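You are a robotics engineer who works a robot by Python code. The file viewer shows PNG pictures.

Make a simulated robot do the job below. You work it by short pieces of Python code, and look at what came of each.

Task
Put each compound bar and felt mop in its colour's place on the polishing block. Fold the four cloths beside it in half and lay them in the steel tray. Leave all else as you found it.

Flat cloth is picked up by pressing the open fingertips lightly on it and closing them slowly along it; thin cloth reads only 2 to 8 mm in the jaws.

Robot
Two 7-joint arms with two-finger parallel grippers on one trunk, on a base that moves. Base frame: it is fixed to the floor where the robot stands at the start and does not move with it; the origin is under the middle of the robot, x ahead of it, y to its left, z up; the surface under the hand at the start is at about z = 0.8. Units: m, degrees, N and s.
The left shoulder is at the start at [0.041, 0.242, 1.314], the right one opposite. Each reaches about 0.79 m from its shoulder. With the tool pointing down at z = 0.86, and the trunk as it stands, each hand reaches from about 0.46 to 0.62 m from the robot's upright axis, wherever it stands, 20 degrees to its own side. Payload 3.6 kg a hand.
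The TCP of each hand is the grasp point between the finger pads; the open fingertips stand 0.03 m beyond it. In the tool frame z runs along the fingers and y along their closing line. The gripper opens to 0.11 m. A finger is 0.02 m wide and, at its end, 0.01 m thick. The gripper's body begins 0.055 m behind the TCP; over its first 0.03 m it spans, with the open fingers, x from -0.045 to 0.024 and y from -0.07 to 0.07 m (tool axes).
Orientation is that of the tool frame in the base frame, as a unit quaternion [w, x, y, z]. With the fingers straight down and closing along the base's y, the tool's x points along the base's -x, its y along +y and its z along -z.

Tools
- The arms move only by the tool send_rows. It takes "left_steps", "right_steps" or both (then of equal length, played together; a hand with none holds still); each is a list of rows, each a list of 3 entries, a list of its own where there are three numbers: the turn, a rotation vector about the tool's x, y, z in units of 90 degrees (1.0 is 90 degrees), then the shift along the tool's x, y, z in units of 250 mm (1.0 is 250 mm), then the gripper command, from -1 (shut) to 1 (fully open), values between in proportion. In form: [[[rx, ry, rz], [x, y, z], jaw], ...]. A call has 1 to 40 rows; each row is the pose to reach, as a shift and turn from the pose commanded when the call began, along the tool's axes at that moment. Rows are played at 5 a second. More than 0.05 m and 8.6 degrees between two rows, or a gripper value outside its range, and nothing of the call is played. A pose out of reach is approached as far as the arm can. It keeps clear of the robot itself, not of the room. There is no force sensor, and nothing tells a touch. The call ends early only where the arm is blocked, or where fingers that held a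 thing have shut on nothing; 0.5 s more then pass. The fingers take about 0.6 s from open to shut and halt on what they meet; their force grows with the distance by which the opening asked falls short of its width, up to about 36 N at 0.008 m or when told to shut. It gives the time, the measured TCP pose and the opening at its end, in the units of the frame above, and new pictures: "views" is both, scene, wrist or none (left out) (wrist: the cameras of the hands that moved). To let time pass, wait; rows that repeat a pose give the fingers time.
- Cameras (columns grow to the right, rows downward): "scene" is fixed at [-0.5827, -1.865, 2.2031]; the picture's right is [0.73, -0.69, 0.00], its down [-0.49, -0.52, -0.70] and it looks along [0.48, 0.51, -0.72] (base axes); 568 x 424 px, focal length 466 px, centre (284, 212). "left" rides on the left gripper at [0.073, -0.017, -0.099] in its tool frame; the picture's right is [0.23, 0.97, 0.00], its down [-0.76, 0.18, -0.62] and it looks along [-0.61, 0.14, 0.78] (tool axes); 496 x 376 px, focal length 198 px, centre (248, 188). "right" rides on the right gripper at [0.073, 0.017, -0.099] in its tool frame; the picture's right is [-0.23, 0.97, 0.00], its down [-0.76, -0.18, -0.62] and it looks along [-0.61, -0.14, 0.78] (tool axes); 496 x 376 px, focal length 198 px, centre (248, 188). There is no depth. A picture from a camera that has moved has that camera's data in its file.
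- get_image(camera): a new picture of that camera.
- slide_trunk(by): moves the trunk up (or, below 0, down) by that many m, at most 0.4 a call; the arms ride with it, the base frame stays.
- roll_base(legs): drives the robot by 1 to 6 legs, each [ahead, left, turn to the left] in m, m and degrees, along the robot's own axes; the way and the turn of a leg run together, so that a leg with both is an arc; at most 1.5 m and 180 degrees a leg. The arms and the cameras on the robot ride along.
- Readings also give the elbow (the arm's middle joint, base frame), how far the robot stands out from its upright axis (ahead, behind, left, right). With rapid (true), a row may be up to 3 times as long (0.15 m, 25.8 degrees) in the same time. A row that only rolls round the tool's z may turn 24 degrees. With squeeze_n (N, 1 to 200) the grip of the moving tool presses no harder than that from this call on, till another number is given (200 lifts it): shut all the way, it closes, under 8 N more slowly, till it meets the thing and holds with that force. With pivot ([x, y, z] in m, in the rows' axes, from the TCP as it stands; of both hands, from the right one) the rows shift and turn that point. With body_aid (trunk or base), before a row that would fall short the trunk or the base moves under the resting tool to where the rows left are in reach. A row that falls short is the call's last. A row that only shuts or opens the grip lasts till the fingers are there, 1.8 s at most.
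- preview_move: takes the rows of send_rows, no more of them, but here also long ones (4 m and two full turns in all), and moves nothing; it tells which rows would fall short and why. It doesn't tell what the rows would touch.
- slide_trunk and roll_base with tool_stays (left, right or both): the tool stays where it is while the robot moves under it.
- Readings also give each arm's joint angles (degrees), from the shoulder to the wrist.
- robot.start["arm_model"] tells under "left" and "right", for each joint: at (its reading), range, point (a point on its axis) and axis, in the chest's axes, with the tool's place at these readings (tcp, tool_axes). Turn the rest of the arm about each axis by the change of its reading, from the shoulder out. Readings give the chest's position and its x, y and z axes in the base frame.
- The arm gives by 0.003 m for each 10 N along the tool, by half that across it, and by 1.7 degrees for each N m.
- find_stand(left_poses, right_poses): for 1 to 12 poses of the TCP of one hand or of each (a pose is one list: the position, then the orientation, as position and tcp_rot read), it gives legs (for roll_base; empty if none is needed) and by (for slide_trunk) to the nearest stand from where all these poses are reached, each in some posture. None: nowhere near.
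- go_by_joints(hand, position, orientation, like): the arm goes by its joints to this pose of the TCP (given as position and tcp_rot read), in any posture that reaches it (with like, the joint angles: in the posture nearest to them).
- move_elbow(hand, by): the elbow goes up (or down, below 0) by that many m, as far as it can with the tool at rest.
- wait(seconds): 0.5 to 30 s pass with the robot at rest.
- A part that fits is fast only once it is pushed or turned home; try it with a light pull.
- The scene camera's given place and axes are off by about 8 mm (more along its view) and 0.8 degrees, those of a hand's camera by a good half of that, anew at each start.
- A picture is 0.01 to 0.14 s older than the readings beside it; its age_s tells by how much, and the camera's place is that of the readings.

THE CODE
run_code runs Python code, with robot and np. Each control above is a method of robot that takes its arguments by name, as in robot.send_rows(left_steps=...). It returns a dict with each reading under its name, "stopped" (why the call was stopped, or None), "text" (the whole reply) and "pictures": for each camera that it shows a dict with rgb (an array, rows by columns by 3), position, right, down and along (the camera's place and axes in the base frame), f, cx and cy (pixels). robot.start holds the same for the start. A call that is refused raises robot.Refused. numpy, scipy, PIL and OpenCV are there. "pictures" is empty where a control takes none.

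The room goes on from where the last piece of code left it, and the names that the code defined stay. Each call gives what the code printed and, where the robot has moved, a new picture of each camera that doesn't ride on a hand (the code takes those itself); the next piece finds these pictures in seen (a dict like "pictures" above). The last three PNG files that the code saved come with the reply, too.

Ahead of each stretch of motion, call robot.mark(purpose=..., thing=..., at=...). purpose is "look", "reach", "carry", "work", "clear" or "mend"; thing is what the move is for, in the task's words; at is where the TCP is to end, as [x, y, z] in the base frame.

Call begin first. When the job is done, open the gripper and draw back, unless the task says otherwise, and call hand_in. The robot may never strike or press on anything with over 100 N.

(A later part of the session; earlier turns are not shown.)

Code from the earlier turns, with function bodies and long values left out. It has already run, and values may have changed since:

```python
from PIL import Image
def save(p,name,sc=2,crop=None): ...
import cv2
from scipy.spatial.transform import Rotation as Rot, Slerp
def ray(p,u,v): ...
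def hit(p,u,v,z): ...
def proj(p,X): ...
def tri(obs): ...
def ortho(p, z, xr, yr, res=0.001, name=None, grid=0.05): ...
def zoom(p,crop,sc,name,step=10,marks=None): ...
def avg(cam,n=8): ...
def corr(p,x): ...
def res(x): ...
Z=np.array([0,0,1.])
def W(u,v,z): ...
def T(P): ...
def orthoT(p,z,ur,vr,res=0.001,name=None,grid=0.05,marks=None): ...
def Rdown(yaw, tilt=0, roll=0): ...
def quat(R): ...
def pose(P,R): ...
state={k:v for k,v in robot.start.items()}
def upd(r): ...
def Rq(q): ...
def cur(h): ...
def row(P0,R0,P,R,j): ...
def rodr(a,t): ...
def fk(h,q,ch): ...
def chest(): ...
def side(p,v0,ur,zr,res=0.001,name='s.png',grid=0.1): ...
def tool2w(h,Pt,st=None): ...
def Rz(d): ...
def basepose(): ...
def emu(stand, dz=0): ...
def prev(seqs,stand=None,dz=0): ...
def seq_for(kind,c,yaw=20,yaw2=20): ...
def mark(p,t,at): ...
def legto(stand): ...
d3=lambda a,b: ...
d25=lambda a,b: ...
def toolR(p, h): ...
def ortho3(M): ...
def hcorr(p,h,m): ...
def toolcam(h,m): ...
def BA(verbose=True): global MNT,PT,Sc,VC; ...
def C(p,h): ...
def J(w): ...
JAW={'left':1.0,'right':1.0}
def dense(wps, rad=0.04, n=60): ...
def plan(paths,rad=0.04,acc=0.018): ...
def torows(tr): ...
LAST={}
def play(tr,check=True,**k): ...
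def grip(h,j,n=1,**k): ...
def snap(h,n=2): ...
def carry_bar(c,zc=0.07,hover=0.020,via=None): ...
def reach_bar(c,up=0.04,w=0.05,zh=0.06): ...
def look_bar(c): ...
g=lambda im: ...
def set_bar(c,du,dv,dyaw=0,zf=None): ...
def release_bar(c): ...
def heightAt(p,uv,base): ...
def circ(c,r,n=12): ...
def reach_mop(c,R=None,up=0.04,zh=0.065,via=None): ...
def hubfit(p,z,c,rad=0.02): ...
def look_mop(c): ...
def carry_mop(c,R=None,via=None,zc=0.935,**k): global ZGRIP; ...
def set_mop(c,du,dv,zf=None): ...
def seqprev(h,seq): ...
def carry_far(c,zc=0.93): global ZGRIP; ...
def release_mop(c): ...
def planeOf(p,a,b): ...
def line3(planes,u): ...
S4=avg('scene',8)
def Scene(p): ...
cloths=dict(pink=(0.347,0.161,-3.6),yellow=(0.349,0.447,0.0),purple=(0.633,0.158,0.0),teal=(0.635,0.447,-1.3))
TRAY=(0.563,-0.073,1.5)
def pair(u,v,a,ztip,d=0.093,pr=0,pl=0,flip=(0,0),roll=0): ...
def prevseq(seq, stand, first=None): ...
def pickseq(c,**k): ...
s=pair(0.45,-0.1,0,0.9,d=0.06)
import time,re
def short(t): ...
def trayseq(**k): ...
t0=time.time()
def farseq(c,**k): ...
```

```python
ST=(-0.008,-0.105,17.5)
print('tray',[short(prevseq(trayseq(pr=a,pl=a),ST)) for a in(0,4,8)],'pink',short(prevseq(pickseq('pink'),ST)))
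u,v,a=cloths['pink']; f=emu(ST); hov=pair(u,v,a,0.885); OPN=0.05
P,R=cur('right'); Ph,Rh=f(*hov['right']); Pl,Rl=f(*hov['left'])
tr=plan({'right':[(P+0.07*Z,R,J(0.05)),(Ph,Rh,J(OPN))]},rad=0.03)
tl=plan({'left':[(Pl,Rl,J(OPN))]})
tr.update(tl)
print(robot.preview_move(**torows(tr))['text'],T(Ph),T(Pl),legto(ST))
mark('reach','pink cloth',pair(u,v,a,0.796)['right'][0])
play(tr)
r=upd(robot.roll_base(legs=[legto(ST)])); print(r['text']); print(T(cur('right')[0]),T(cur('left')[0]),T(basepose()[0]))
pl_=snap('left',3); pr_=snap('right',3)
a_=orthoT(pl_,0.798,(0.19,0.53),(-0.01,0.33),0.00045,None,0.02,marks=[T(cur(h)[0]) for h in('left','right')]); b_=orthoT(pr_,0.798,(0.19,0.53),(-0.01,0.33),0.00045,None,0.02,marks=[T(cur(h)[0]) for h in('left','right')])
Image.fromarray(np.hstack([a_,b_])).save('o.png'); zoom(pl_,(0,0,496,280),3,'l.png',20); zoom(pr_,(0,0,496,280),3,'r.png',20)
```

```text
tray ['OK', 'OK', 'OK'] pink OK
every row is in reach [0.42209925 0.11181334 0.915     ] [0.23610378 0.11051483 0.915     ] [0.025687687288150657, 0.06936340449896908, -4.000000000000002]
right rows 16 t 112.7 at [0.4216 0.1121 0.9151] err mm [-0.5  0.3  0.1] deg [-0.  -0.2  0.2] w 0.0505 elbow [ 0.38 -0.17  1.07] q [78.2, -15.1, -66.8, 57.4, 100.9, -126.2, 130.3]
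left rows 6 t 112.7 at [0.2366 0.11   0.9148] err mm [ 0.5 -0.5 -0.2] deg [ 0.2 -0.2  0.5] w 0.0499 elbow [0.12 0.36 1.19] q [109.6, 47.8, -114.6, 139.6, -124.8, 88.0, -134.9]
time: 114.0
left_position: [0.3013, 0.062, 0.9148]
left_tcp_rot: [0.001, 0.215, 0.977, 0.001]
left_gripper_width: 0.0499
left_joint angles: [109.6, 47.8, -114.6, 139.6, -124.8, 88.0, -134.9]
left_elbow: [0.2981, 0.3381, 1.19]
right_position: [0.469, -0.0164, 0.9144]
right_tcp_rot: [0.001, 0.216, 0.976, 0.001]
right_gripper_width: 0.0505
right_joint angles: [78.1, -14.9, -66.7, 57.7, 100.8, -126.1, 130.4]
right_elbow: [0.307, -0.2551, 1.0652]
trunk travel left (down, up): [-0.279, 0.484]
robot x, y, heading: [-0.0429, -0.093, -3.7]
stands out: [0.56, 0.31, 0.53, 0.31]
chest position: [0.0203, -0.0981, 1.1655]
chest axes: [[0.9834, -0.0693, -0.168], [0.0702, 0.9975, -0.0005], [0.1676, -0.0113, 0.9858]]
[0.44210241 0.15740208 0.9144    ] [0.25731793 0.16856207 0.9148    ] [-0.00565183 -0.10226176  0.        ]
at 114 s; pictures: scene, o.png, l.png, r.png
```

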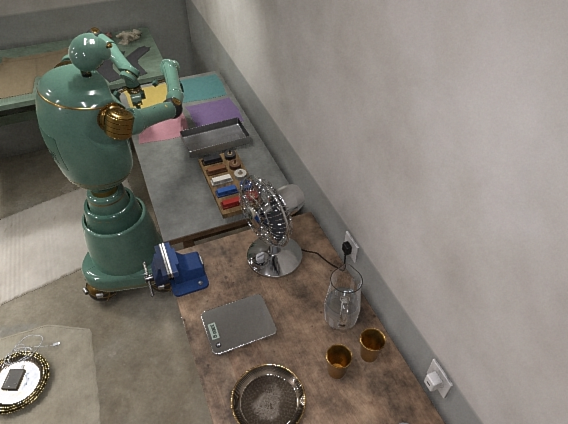

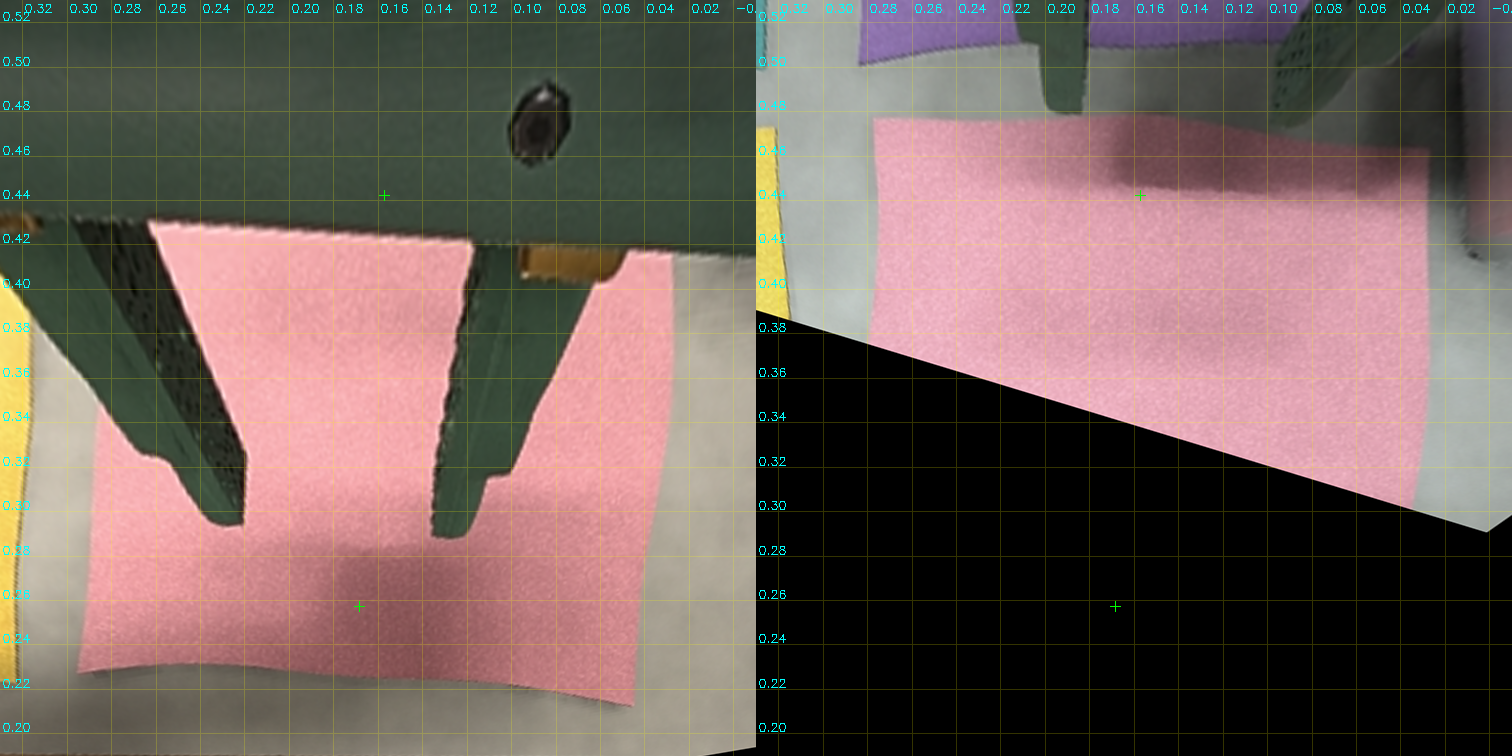

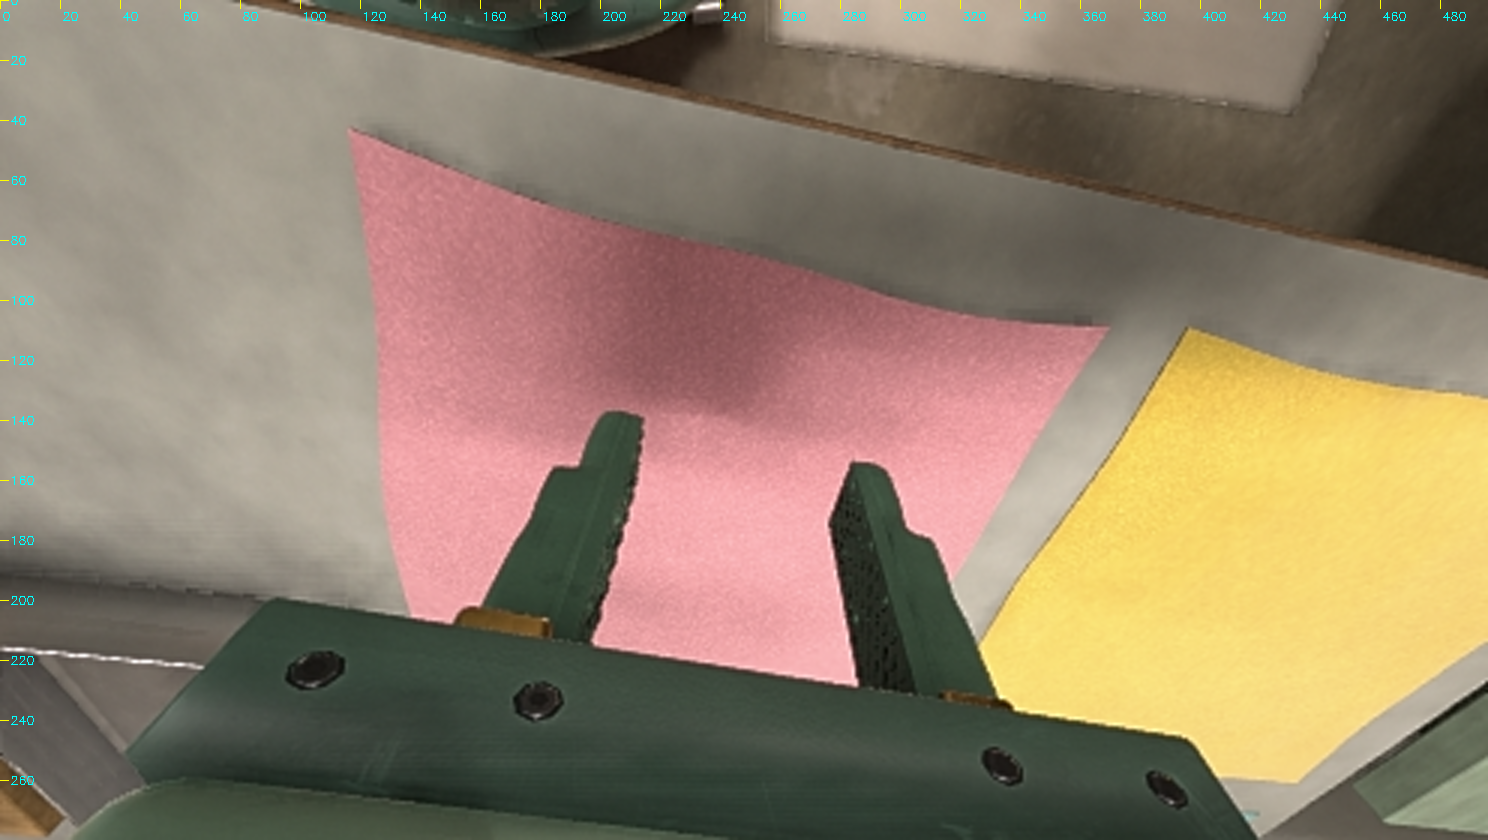

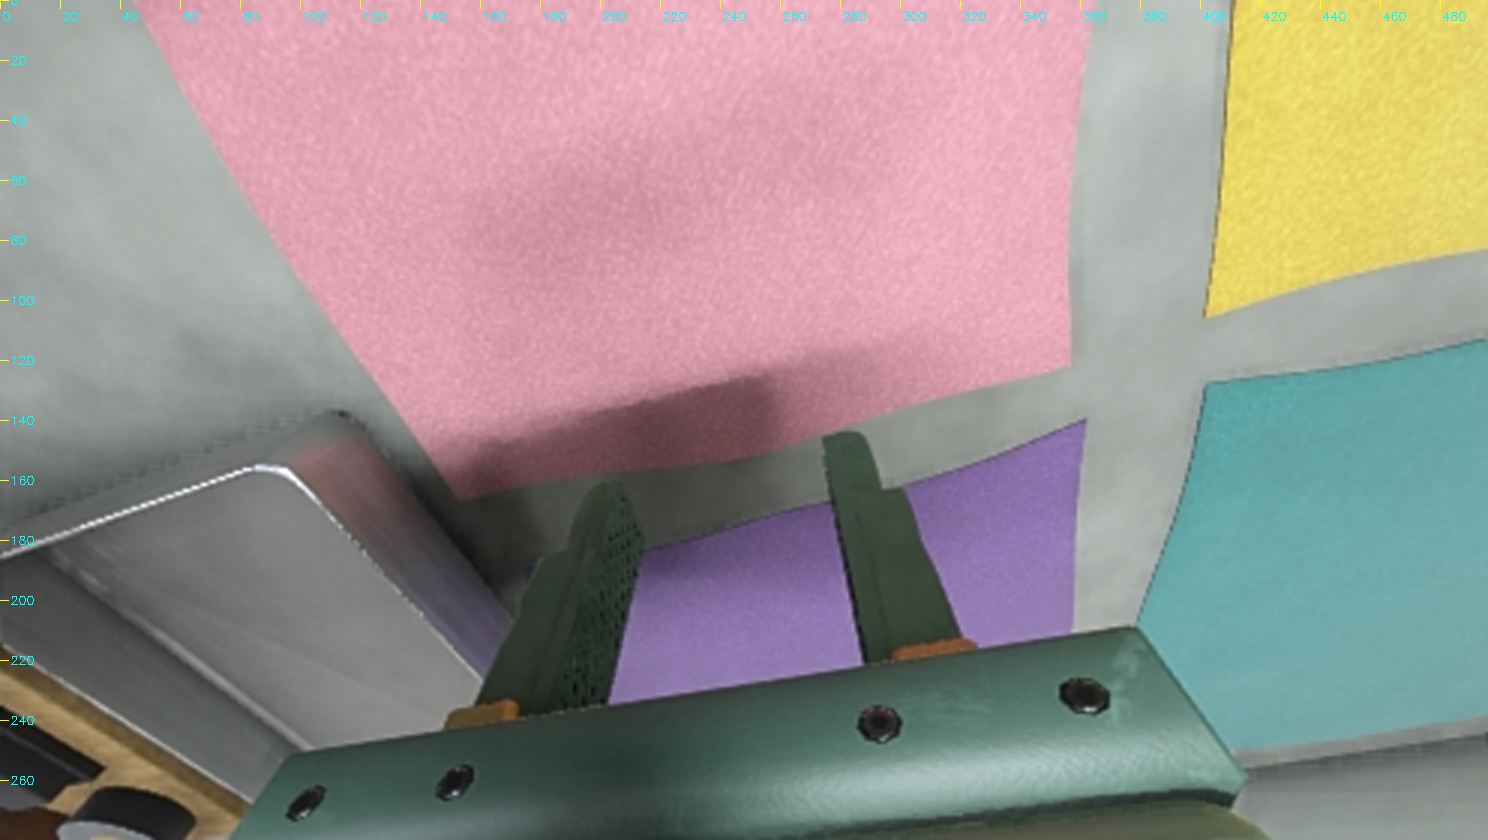

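```python
def pinch_poses(near,far,ztip,pl=0,pr=0):
    a=np.degrees(np.arctan2(far[1]-near[1],far[0]-near[0])); out={}
    for h,c,p in(('left',near,pl),('right',far,pr)):
        R=Rdown(a,p); zt=ztip[h] if isinstance(ztip,dict) else ztip
        out[h]=(W(c[0],c[1],zt+0.0095*np.sin(np.radians(abs(p))))-0.03*R[:,2],R)
    return out
pp=pinch_poses((0.256,0.1668),(0.448,0.152),0.7962)
mark('reach','pink cloth',pp['right'][0])
tr=plan({h:[(pp[h][0]+0.03*Z,pp[h][1],J(OPN)),(pp[h][0]+0.008*Z,pp[h][1],J(OPN),0.02),(pp[h][0],pp[h][1],J(OPN),0.005)] for h in pp},rad=0.01)
r=play(tr)
def two(name='h.png',crop=(100,60,400,260),sc=2.6):
    global pl_,pr_
    pl_=snap('left',2); pr_=snap('right',2); x0,y0,x1,y1=crop
    ims=[cv2.resize(p['rgb'][y0:y1,x0:x1],None,fx=sc,fy=sc,interpolation=cv2.INTER_CUBIC) for p in(pl_,pr_)]
    Image.fromarray(np.hstack(ims)).save(name)
two()
```

```text
left rows 7 t 115.7 at [0.2558 0.1661 0.8322] err mm [-0.2 -0.7  6. ] deg [ 0.1 -0.1  0.2] w 0.0499 elbow [0.17 0.42 1.14] q [97.9, 44.4, -121.0, 133.2, -137.1, 80.5, -130.8]
right rows 7 t 115.7 at [0.4474 0.1516 0.8316] err mm [-0.6 -0.4  5.4] deg [-0.1 -0.3  0.2] w 0.0505 elbow [ 0.36 -0.12  1.03] q [70.7, -15.6, -69.3, 50.0, 86.9, -111.9, 118.0]
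at 116 s; pictures: scene, h.png
```

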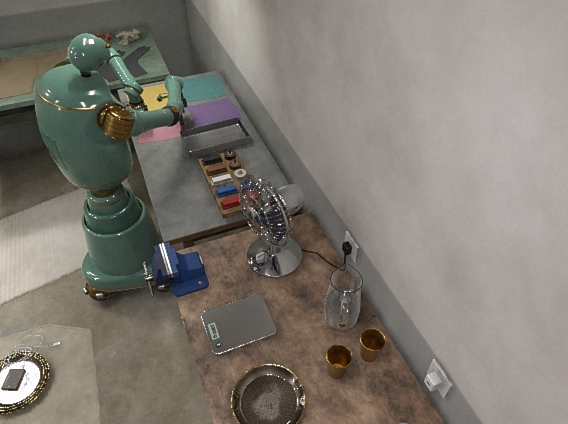

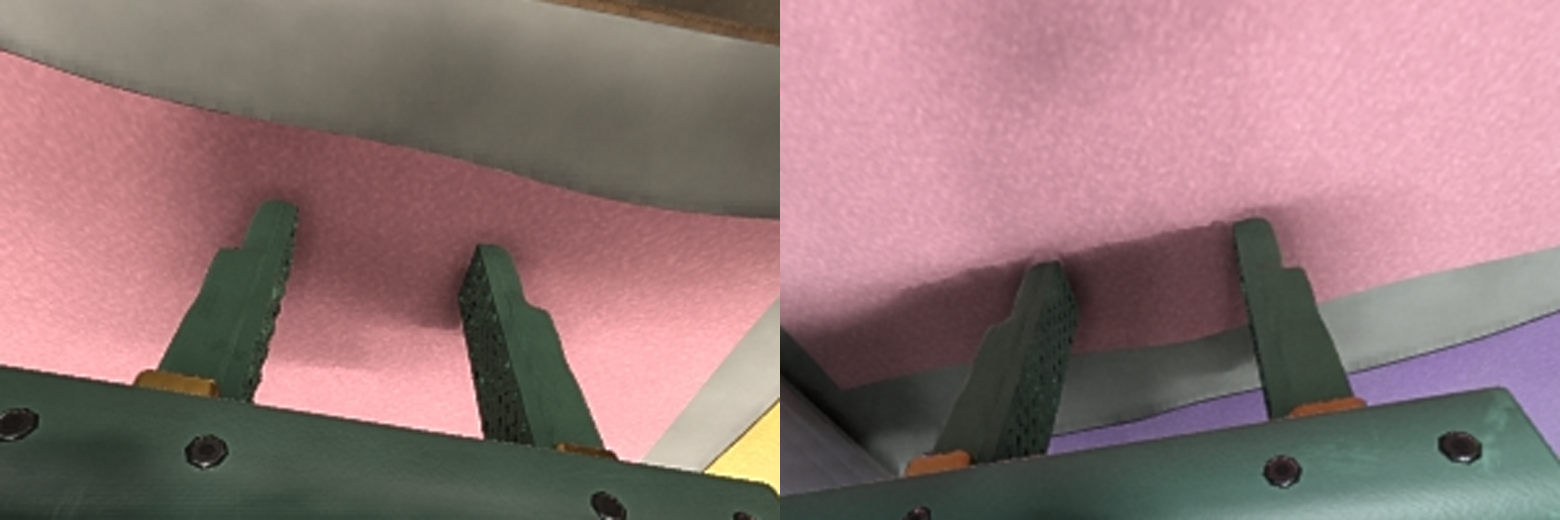

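```python
mark('work','pink cloth',cur('right')[0])
ws=[0.05,0.044,0.038,0.032,0.026,0.02,0.014,0.007,0.0,0.0]
rows=[[[0,0,0],[0,0,-0.003/0.25],J(w)] for w in ws]
r=upd(robot.send_rows(left_steps=rows,right_steps=rows,squeeze_n=200)); print(r['text'])
JAW.update(left=-1,right=-1)
two(crop=(60,20,440,260),sc=2.1)
S5=Scene(avg('scene',6)); zoom(S5,(110,50,260,170),8,'s.png')
```

```text
time: 119.4
left_position: [0.2992, 0.0598, 0.8323]
left_tcp_rot: [0.002, 0.225, 0.974, 0.0]
left_gripper_width: 0.0022
left_joint angles: [98.1, 44.5, -121.0, 133.5, -137.3, 80.5, -130.7]
left_elbow: [0.309, 0.3241, 1.1409]
right_position: [0.4717, -0.0237, 0.8318]
right_tcp_rot: [0.002, 0.226, 0.974, 0.001]
right_gripper_width: 0.0025
right_joint angles: [70.7, -15.5, -69.2, 50.5, 87.3, -112.3, 118.7]
right_elbow: [0.291, -0.2501, 1.0301]
left joints allow a turn about the tool's z of: [60.0, -330.0]
right joints allow a turn about the tool's z of: [50.0, -290.0]
trunk travel left (down, up): [-0.279, 0.484]
robot x, y, heading: [-0.0429, -0.093, -3.7]
stands out: [0.56, 0.31, 0.52, 0.31]
chest position: [0.0193, -0.0986, 1.1655]
chest axes: [[0.9835, -0.0694, -0.1669], [0.0705, 0.9975, 0.0002], [0.1664, -0.012, 0.986]]
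at 119 s; pictures: scene, h.png, s.png
```

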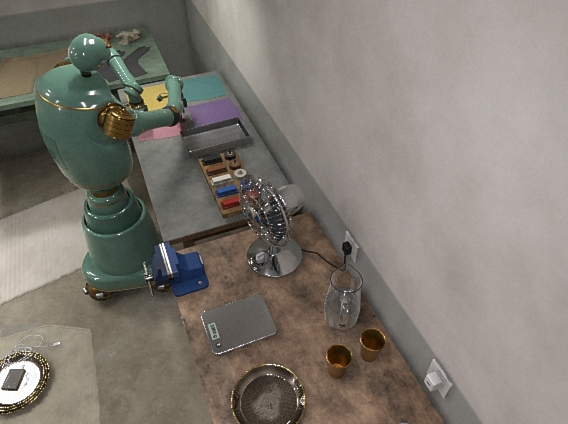

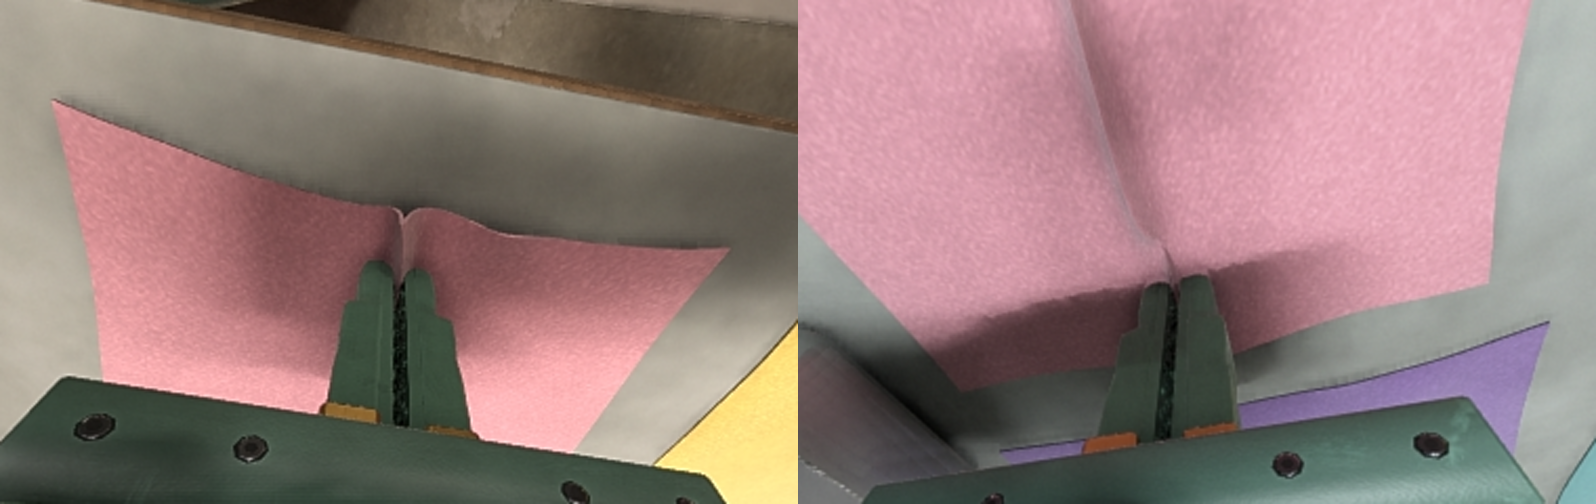

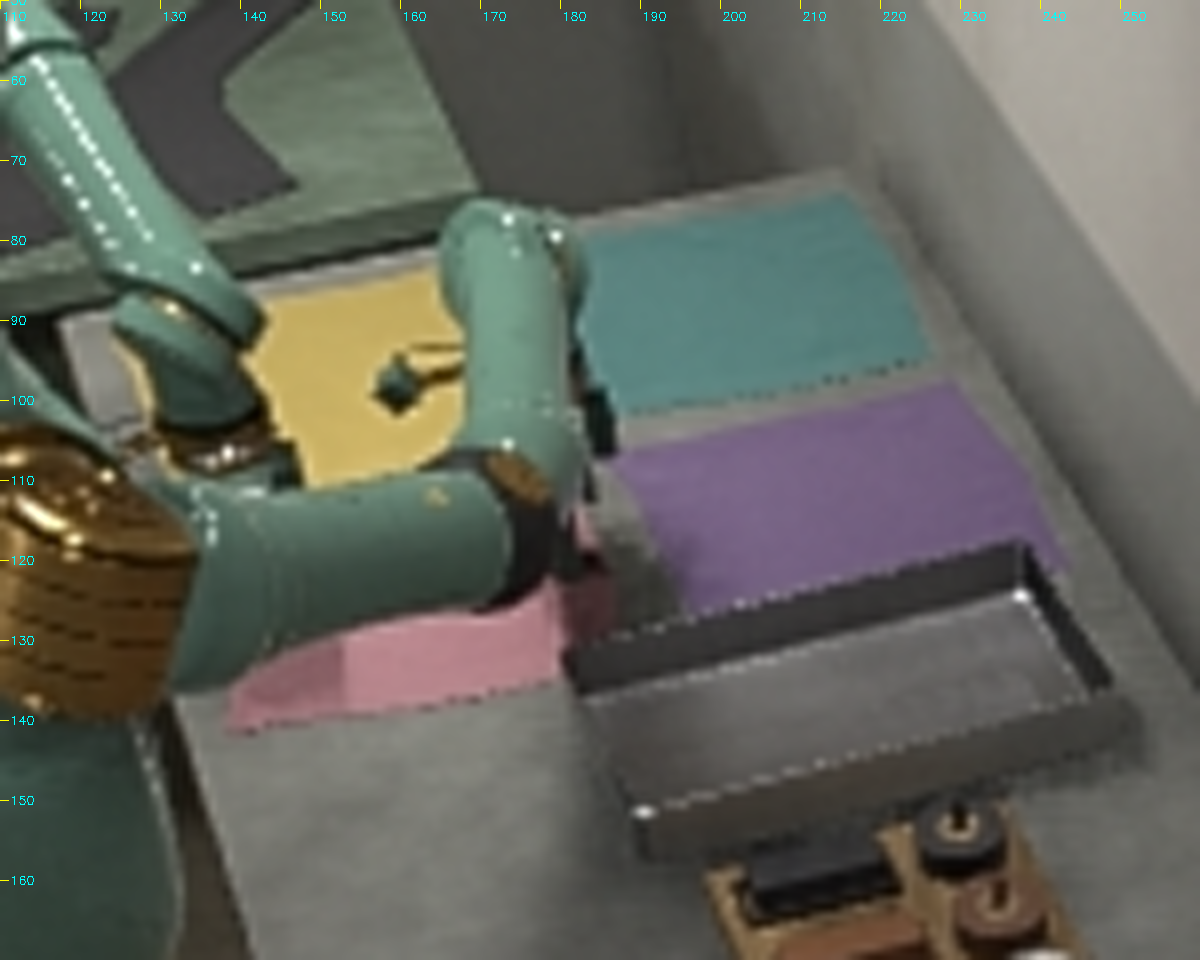

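```python
def orth2(z,ur,vr,res=0.00045,name='o.png',grid=0.02,marks=None):
    mk=[T(cur(h)[0]+0.03*cur(h)[1][:,2]) for h in('left','right')] if marks is None else marks
    Image.fromarray(np.hstack([orthoT(p,z,ur,vr,res,None,grid,marks=mk) for p in(pl_,pr_)])).save(name)
orth2(0.7985,(0.19,0.53),(-0.01,0.33))
two(crop=(180,90,310,220),sc=6)
```

```text
at 119 s; pictures: o.png, h.png
```

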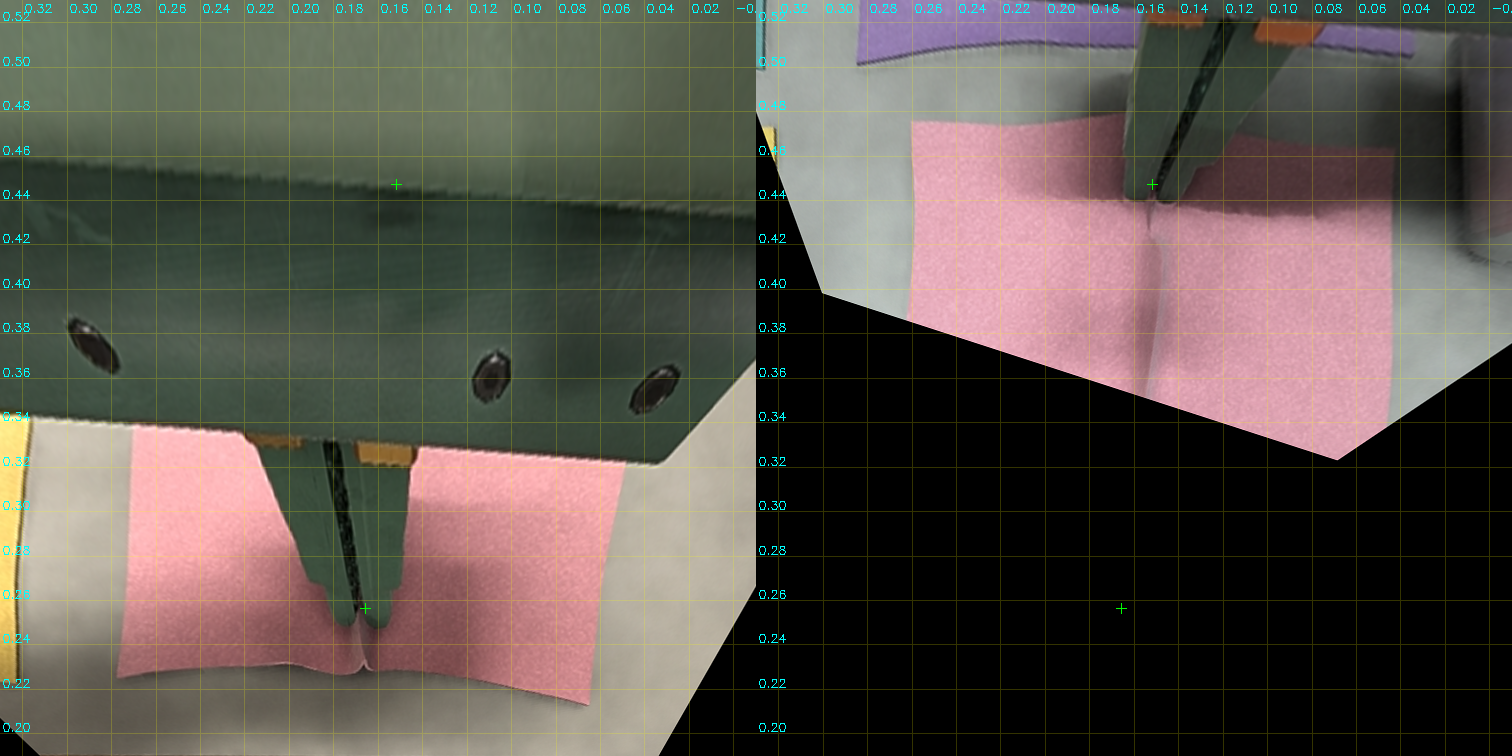

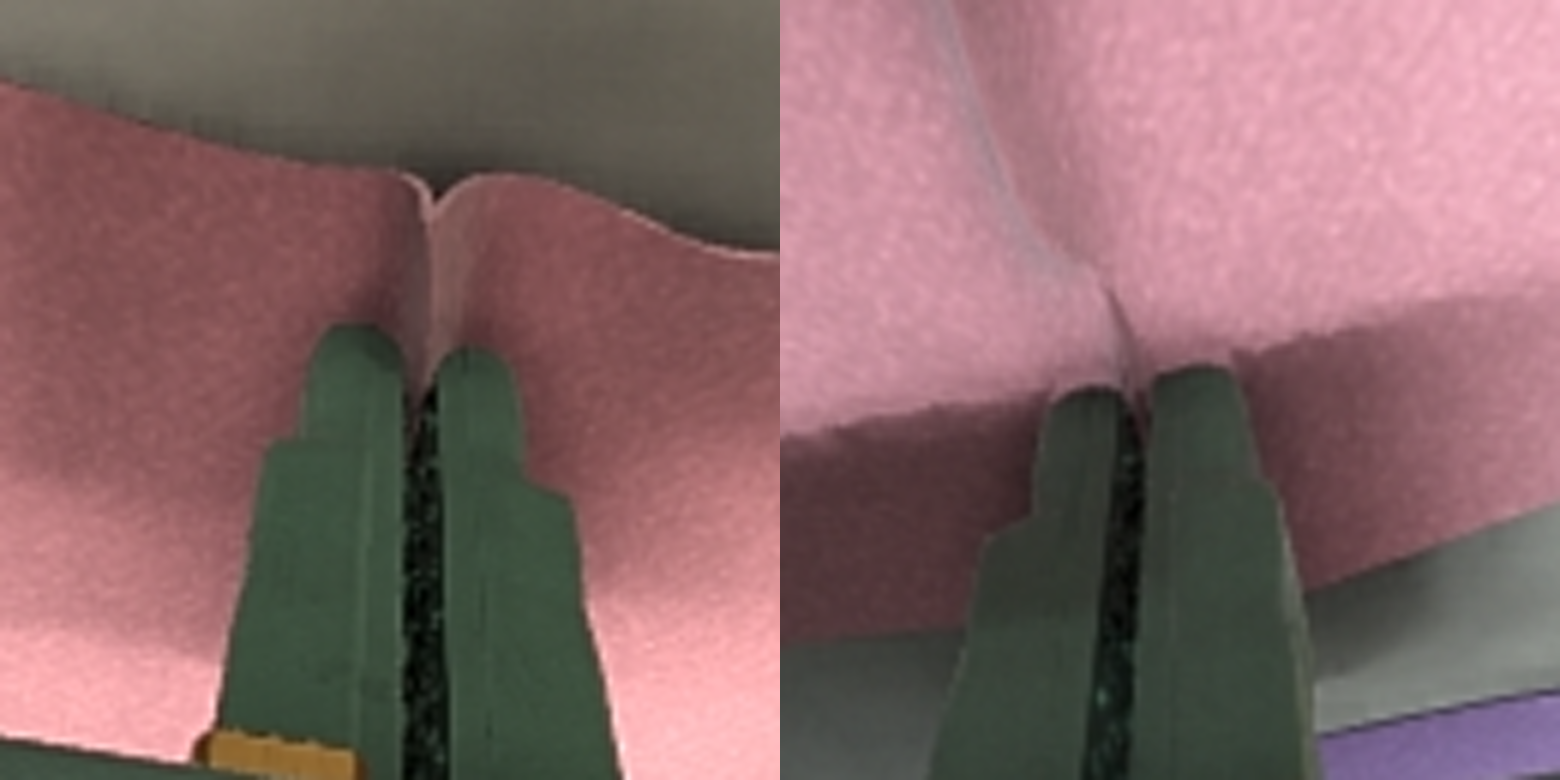

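```python
ORG={}
_cur=cur
def cur(h): return ORG[h] if h in ORG else _cur(h)
def play(tr,check=True,**k):
    kw=torows(tr)
    if check:
        t=robot.preview_move(**kw)['text']
        if 'every row is in reach' not in t: raise RuntimeError(t)
    r=upd(robot.send_rows(**kw,**k))
    for h,v in tr.items():
        ORG.pop(h,None); JAW[h]=v[-1][2]; LAST[h]=v[-1]; P,R=cur(h)
        print(h,'rows',len(v),'t',r['time'],'at',np.round(T(P),4),'err mm',np.round(T(P-v[-1][0])*1000,1),'deg',np.round(np.degrees(Rot.from_matrix(R@v[-1][1].T).as_rotvec()),1),'w',r[h+'_gripper_width'],'elbow',np.round(T(r[h+'_elbow']),2),'q',r[h+'_joint angles'])
    if r['stopped']: print('STOPPED',r['stopped'])
    return r
for h in('left','right'): ORG[h]=(LAST[h][0]+0.003*Z,LAST[h][1])
def tips(h): P,R=cur(h); return T(P+0.03*R[:,2])
def held():
    a,b=tips('left'),tips('right'); c=(a+b)/2; return c,np.degrees(np.arctan2(b[1]-a[1],b[0]-a[0])),np.linalg.norm((b-a)[:2])/2
c,a,d=held(); print(c,a,d)
def wp(steps,j=-1):
    out={'left':[],'right':[]}
    for s,vm in steps:
        for h in out: out[h].append((*s[h],j,vm))
    return out
steps=[(pair(c[0],c[1],a,0.83,d),0.012),(pair(c[0]+0.02,c[1],a,0.935,d),0.025),(pair(0.555,0.06,1.5,0.94,d,6,6),0.035)]
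tr=plan(wp(steps),rad=[0.01,0.035])
print(short(robot.preview_move(**torows(tr))['text']))
mark('work','pink cloth',steps[-1][0]['right'][0])
r=play(tr)
two(crop=(0,0,496,260),sc=1.6); S5=Scene(avg('scene',6)); zoom(S5,(130,40,280,180),8,'s.png')
```

```text
[0.352  0.1594 0.7992] -4.407833247145991 0.09628478592176438
r r15 the arm is str 0.008
Traceback (most recent call last):
  File "code45", line 30, in <module>
    r=play(tr)
  File "code45", line 9, in play
    if 'every row is in reach' not in t: raise RuntimeError(t)
                                         ^^^^^^^^^^^^^^^^^^^^^
RuntimeError: right hand would fall short: row 15 (row 15: the arm is stretched; short by 0.008 m and 0.0 degrees; the last pose is in reach with the trunk moved by -0.05 m; with body_aid the robot looks for a place from which the rows are in reach)
at 119 s; pictures: scene
```

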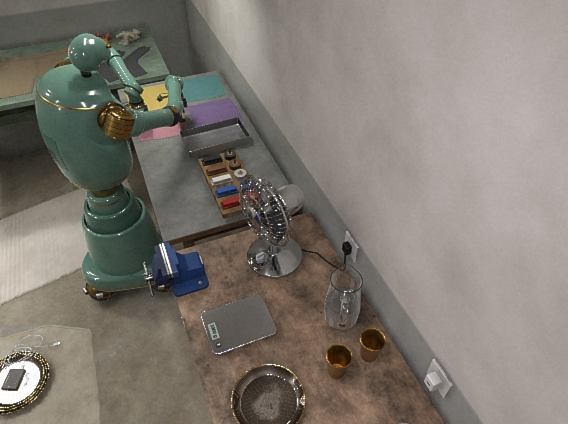

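```python
PT_=9
steps=[(pair(c[0],c[1],a,0.83,d),0.012),(pair(c[0]+0.02,c[1],a,0.935,d),0.025),(pair(0.553,0.05,1.5,0.94,d,PT_,PT_),0.035)]
more=[(pair(0.563,-0.03,1.5,0.895,d,PT_,PT_),0.03),(pair(0.563,-0.125,1.5,0.808,d,PT_,PT_),0.03)]
t=robot.preview_move(**torows(plan(wp(steps+more),rad=0.02)))['text']; print(short(t))
assert short(t)=='OK'
tr=plan(wp(steps),rad=[0.01,0.035])
mark('work','pink cloth',steps[-1][0]['right'][0])
r=play(tr)
two(crop=(0,0,496,260),sc=1.6); S5=Scene(avg('scene',6)); zoom(S5,(130,40,280,180),8,'s.png')
```

```text
OK
left rows 15 t 123.6 at [0.4515 0.0481 0.9715] err mm [-0.6  0.7  0.4] deg [-0.   0.2 -0. ] w 0.0022 elbow [0.28 0.29 1.22] q [110.9, 14.3, -103.5, 99.2, -115.2, 88.5, -137.4]
right rows 15 t 123.6 at [0.6441 0.0515 0.9713] err mm [-0.5 -0.9  0.2] deg [ 0.1 -0.2 -0.2] w 0.0022 elbow [ 0.42 -0.16  1.12] q [89.8, -5.7, -58.0, 35.6, 88.3, -115.5, 89.3]
at 125 s; pictures: scene, h.png, s.png
```

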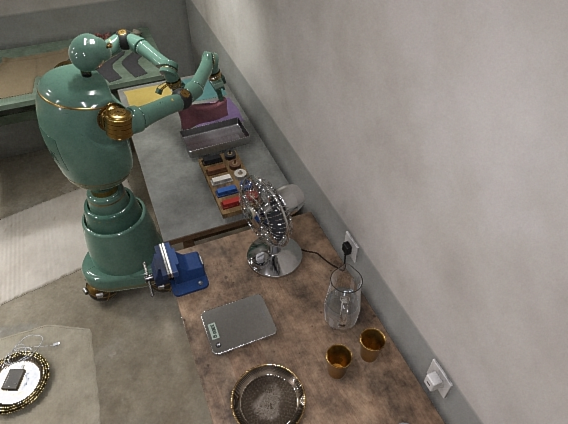

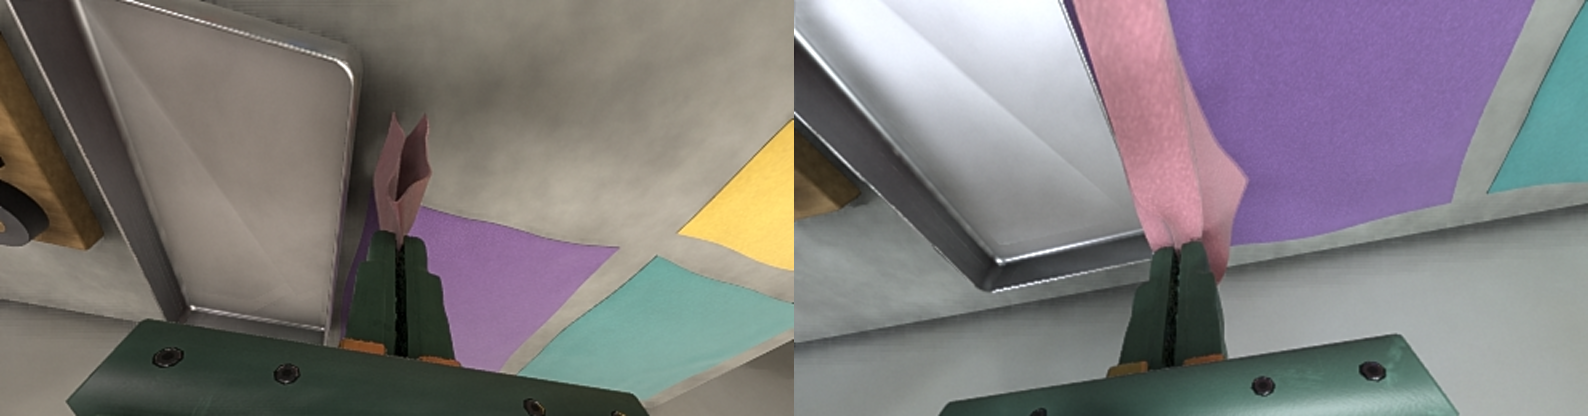

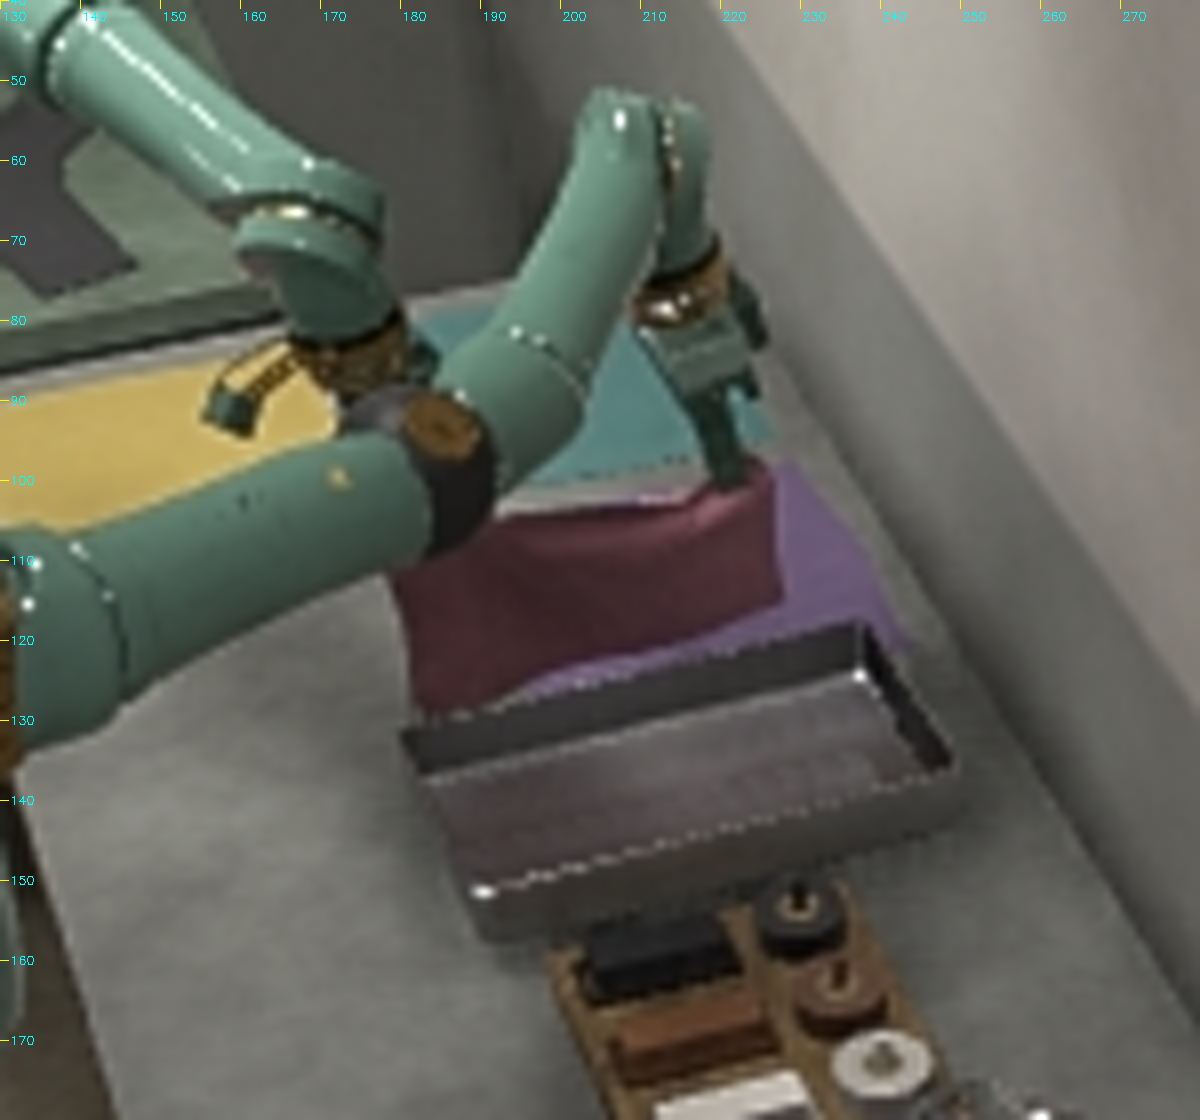

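```python
PH1=(pl_,pr_)
zoom(g(pl_['rgb']),(0,0,330,240),4.5,'l.png',20); zoom(g(pr_['rgb']),(0,0,330,240),4.5,'r.png',20)
orth2(0.845,(0.38,0.76),(-0.2,0.12),0.00042)
```

```text
at 125 s; pictures: l.png, r.png, o.png
```

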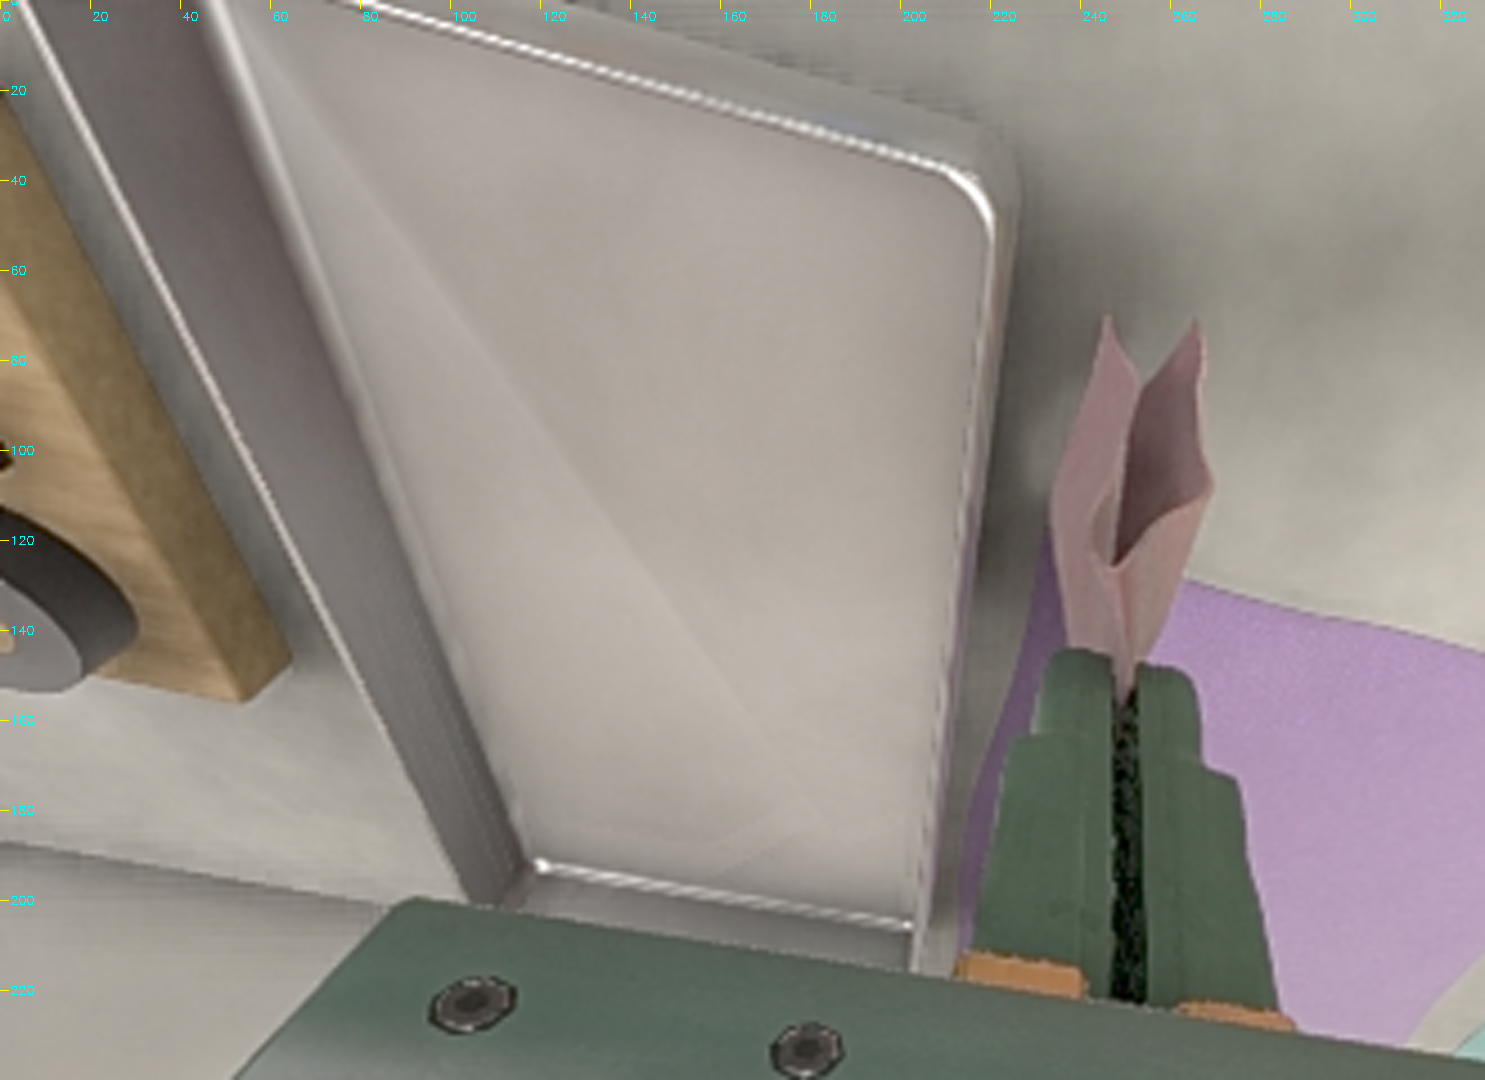

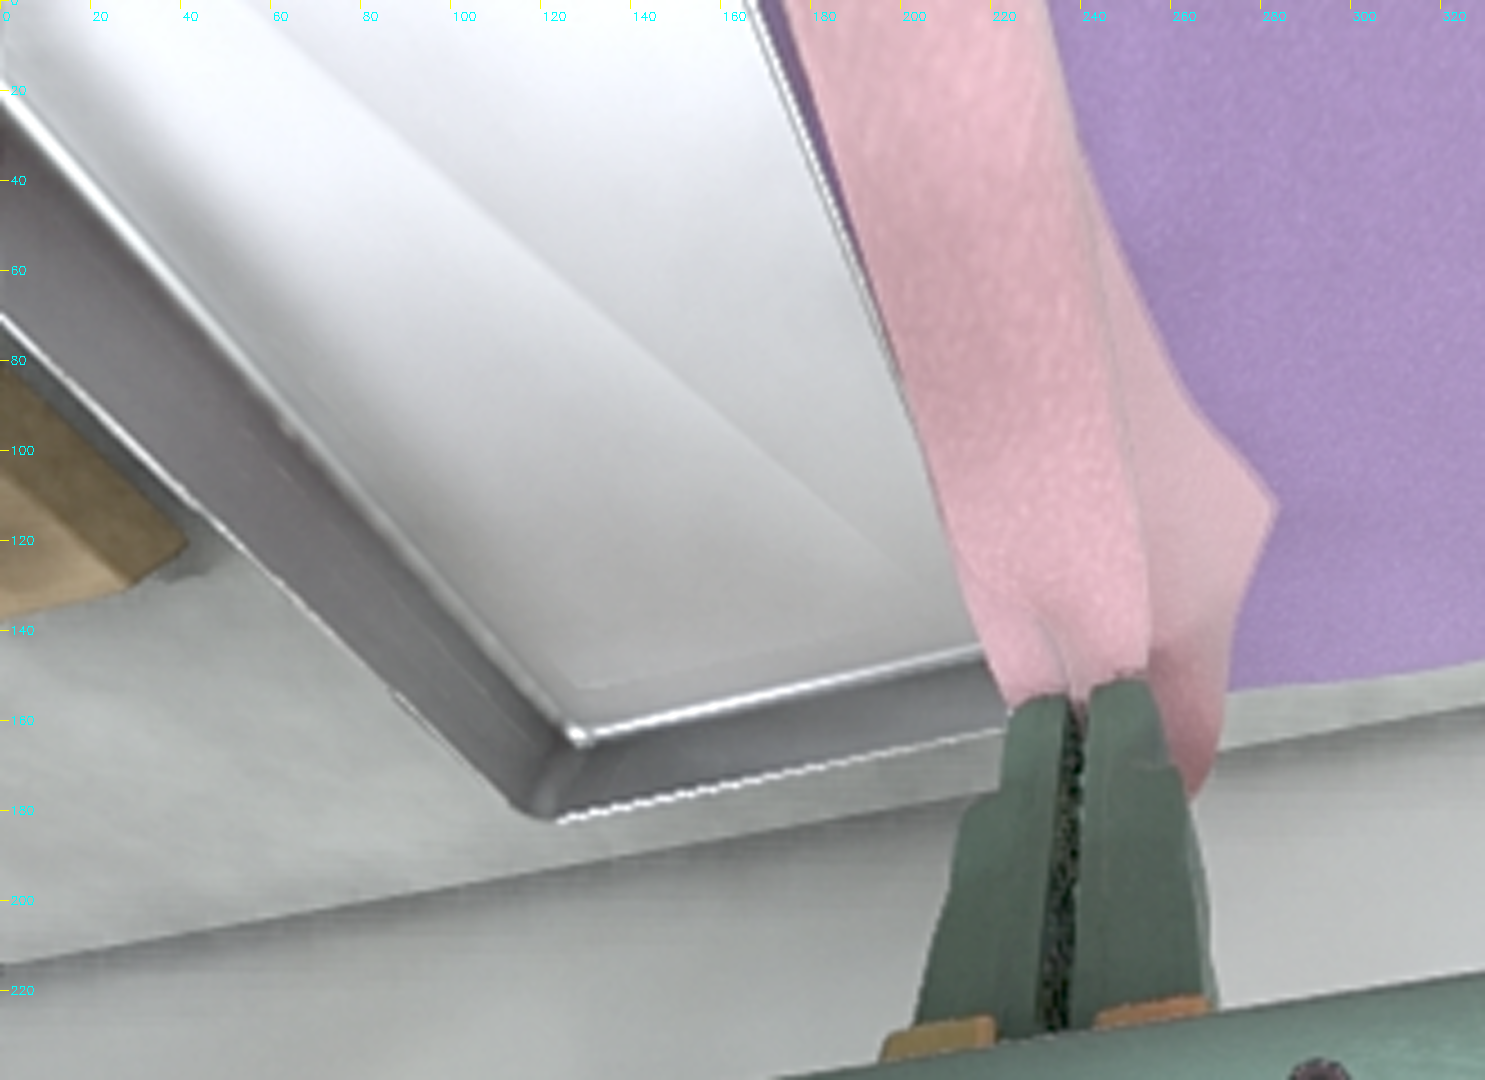

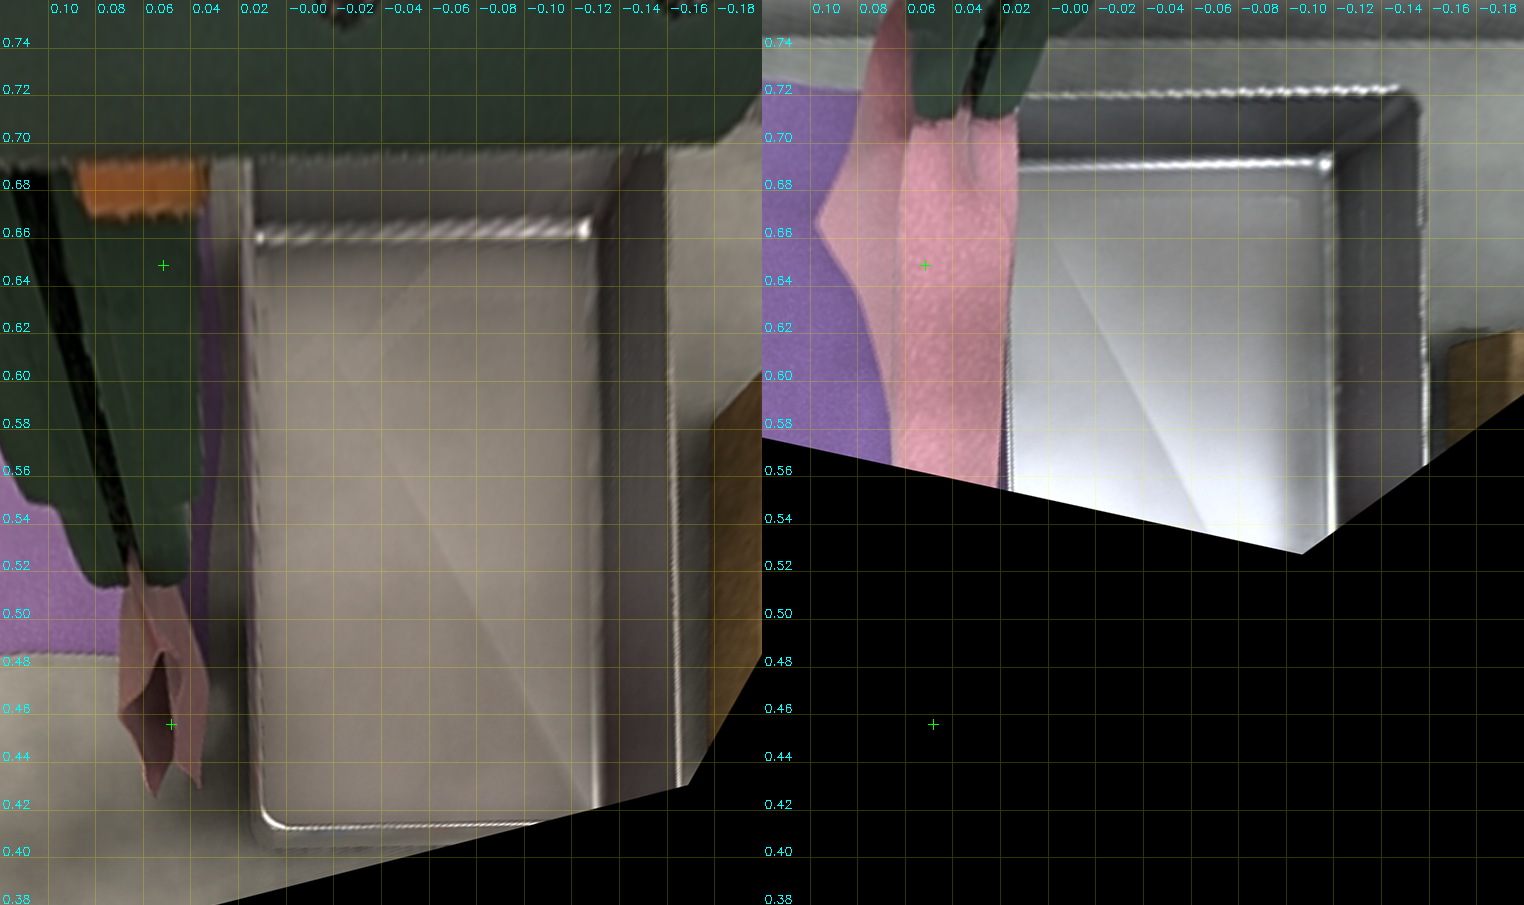

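```python
TRAY=(0.567,-0.074,1.4)
def lay_steps(d,pr,pl,zend=0.814,vend=-0.121):
    u,_,a=TRAY
    return [(pair(u,-0.02,a,0.905,d,pr,pl),0.02),(pair(u,-0.072,a,0.858,d,pr,pl),0.016),(pair(u,-0.102,a,zend+0.014,d,pr,pl),0.01),(pair(u,vend,a,zend,d,pr,pl),0.008)]
steps=lay_steps(d,PT_,PT_)
mark('carry','pink cloth',steps[-1][0]['right'][0])
r=play(plan(wp(steps),rad=0.02))
two(crop=(60,20,496,260),sc=1.8); orth2(0.803,(0.38,0.76),(-0.2,0.06),0.00036); S5=Scene(avg('scene',6)); zoom(S5,(150,70,280,180),8,'s.png')
```

```text
left rows 17 t 128.4 at [ 0.4669 -0.1241  0.8452] err mm [ 0.8 -0.6  0.1] deg [ 0.2 -0.1  0.1] w 0.0022 elbow [0.31 0.12 1.12] q [93.5, -18.2, -108.9, 67.2, -121.6, 82.2, -130.3]
right rows 17 t 128.4 at [ 0.6588 -0.1191  0.8451] err mm [ 0.3 -0.4 -0. ] deg [ 0.2 -0.1 -0. ] w 0.0025 elbow [ 0.43 -0.33  1.02] q [68.3, 23.3, -55.7, 66.7, 83.9, -108.8, 83.7]
at 128 s; pictures: scene, h.png, o.png, s.png
```

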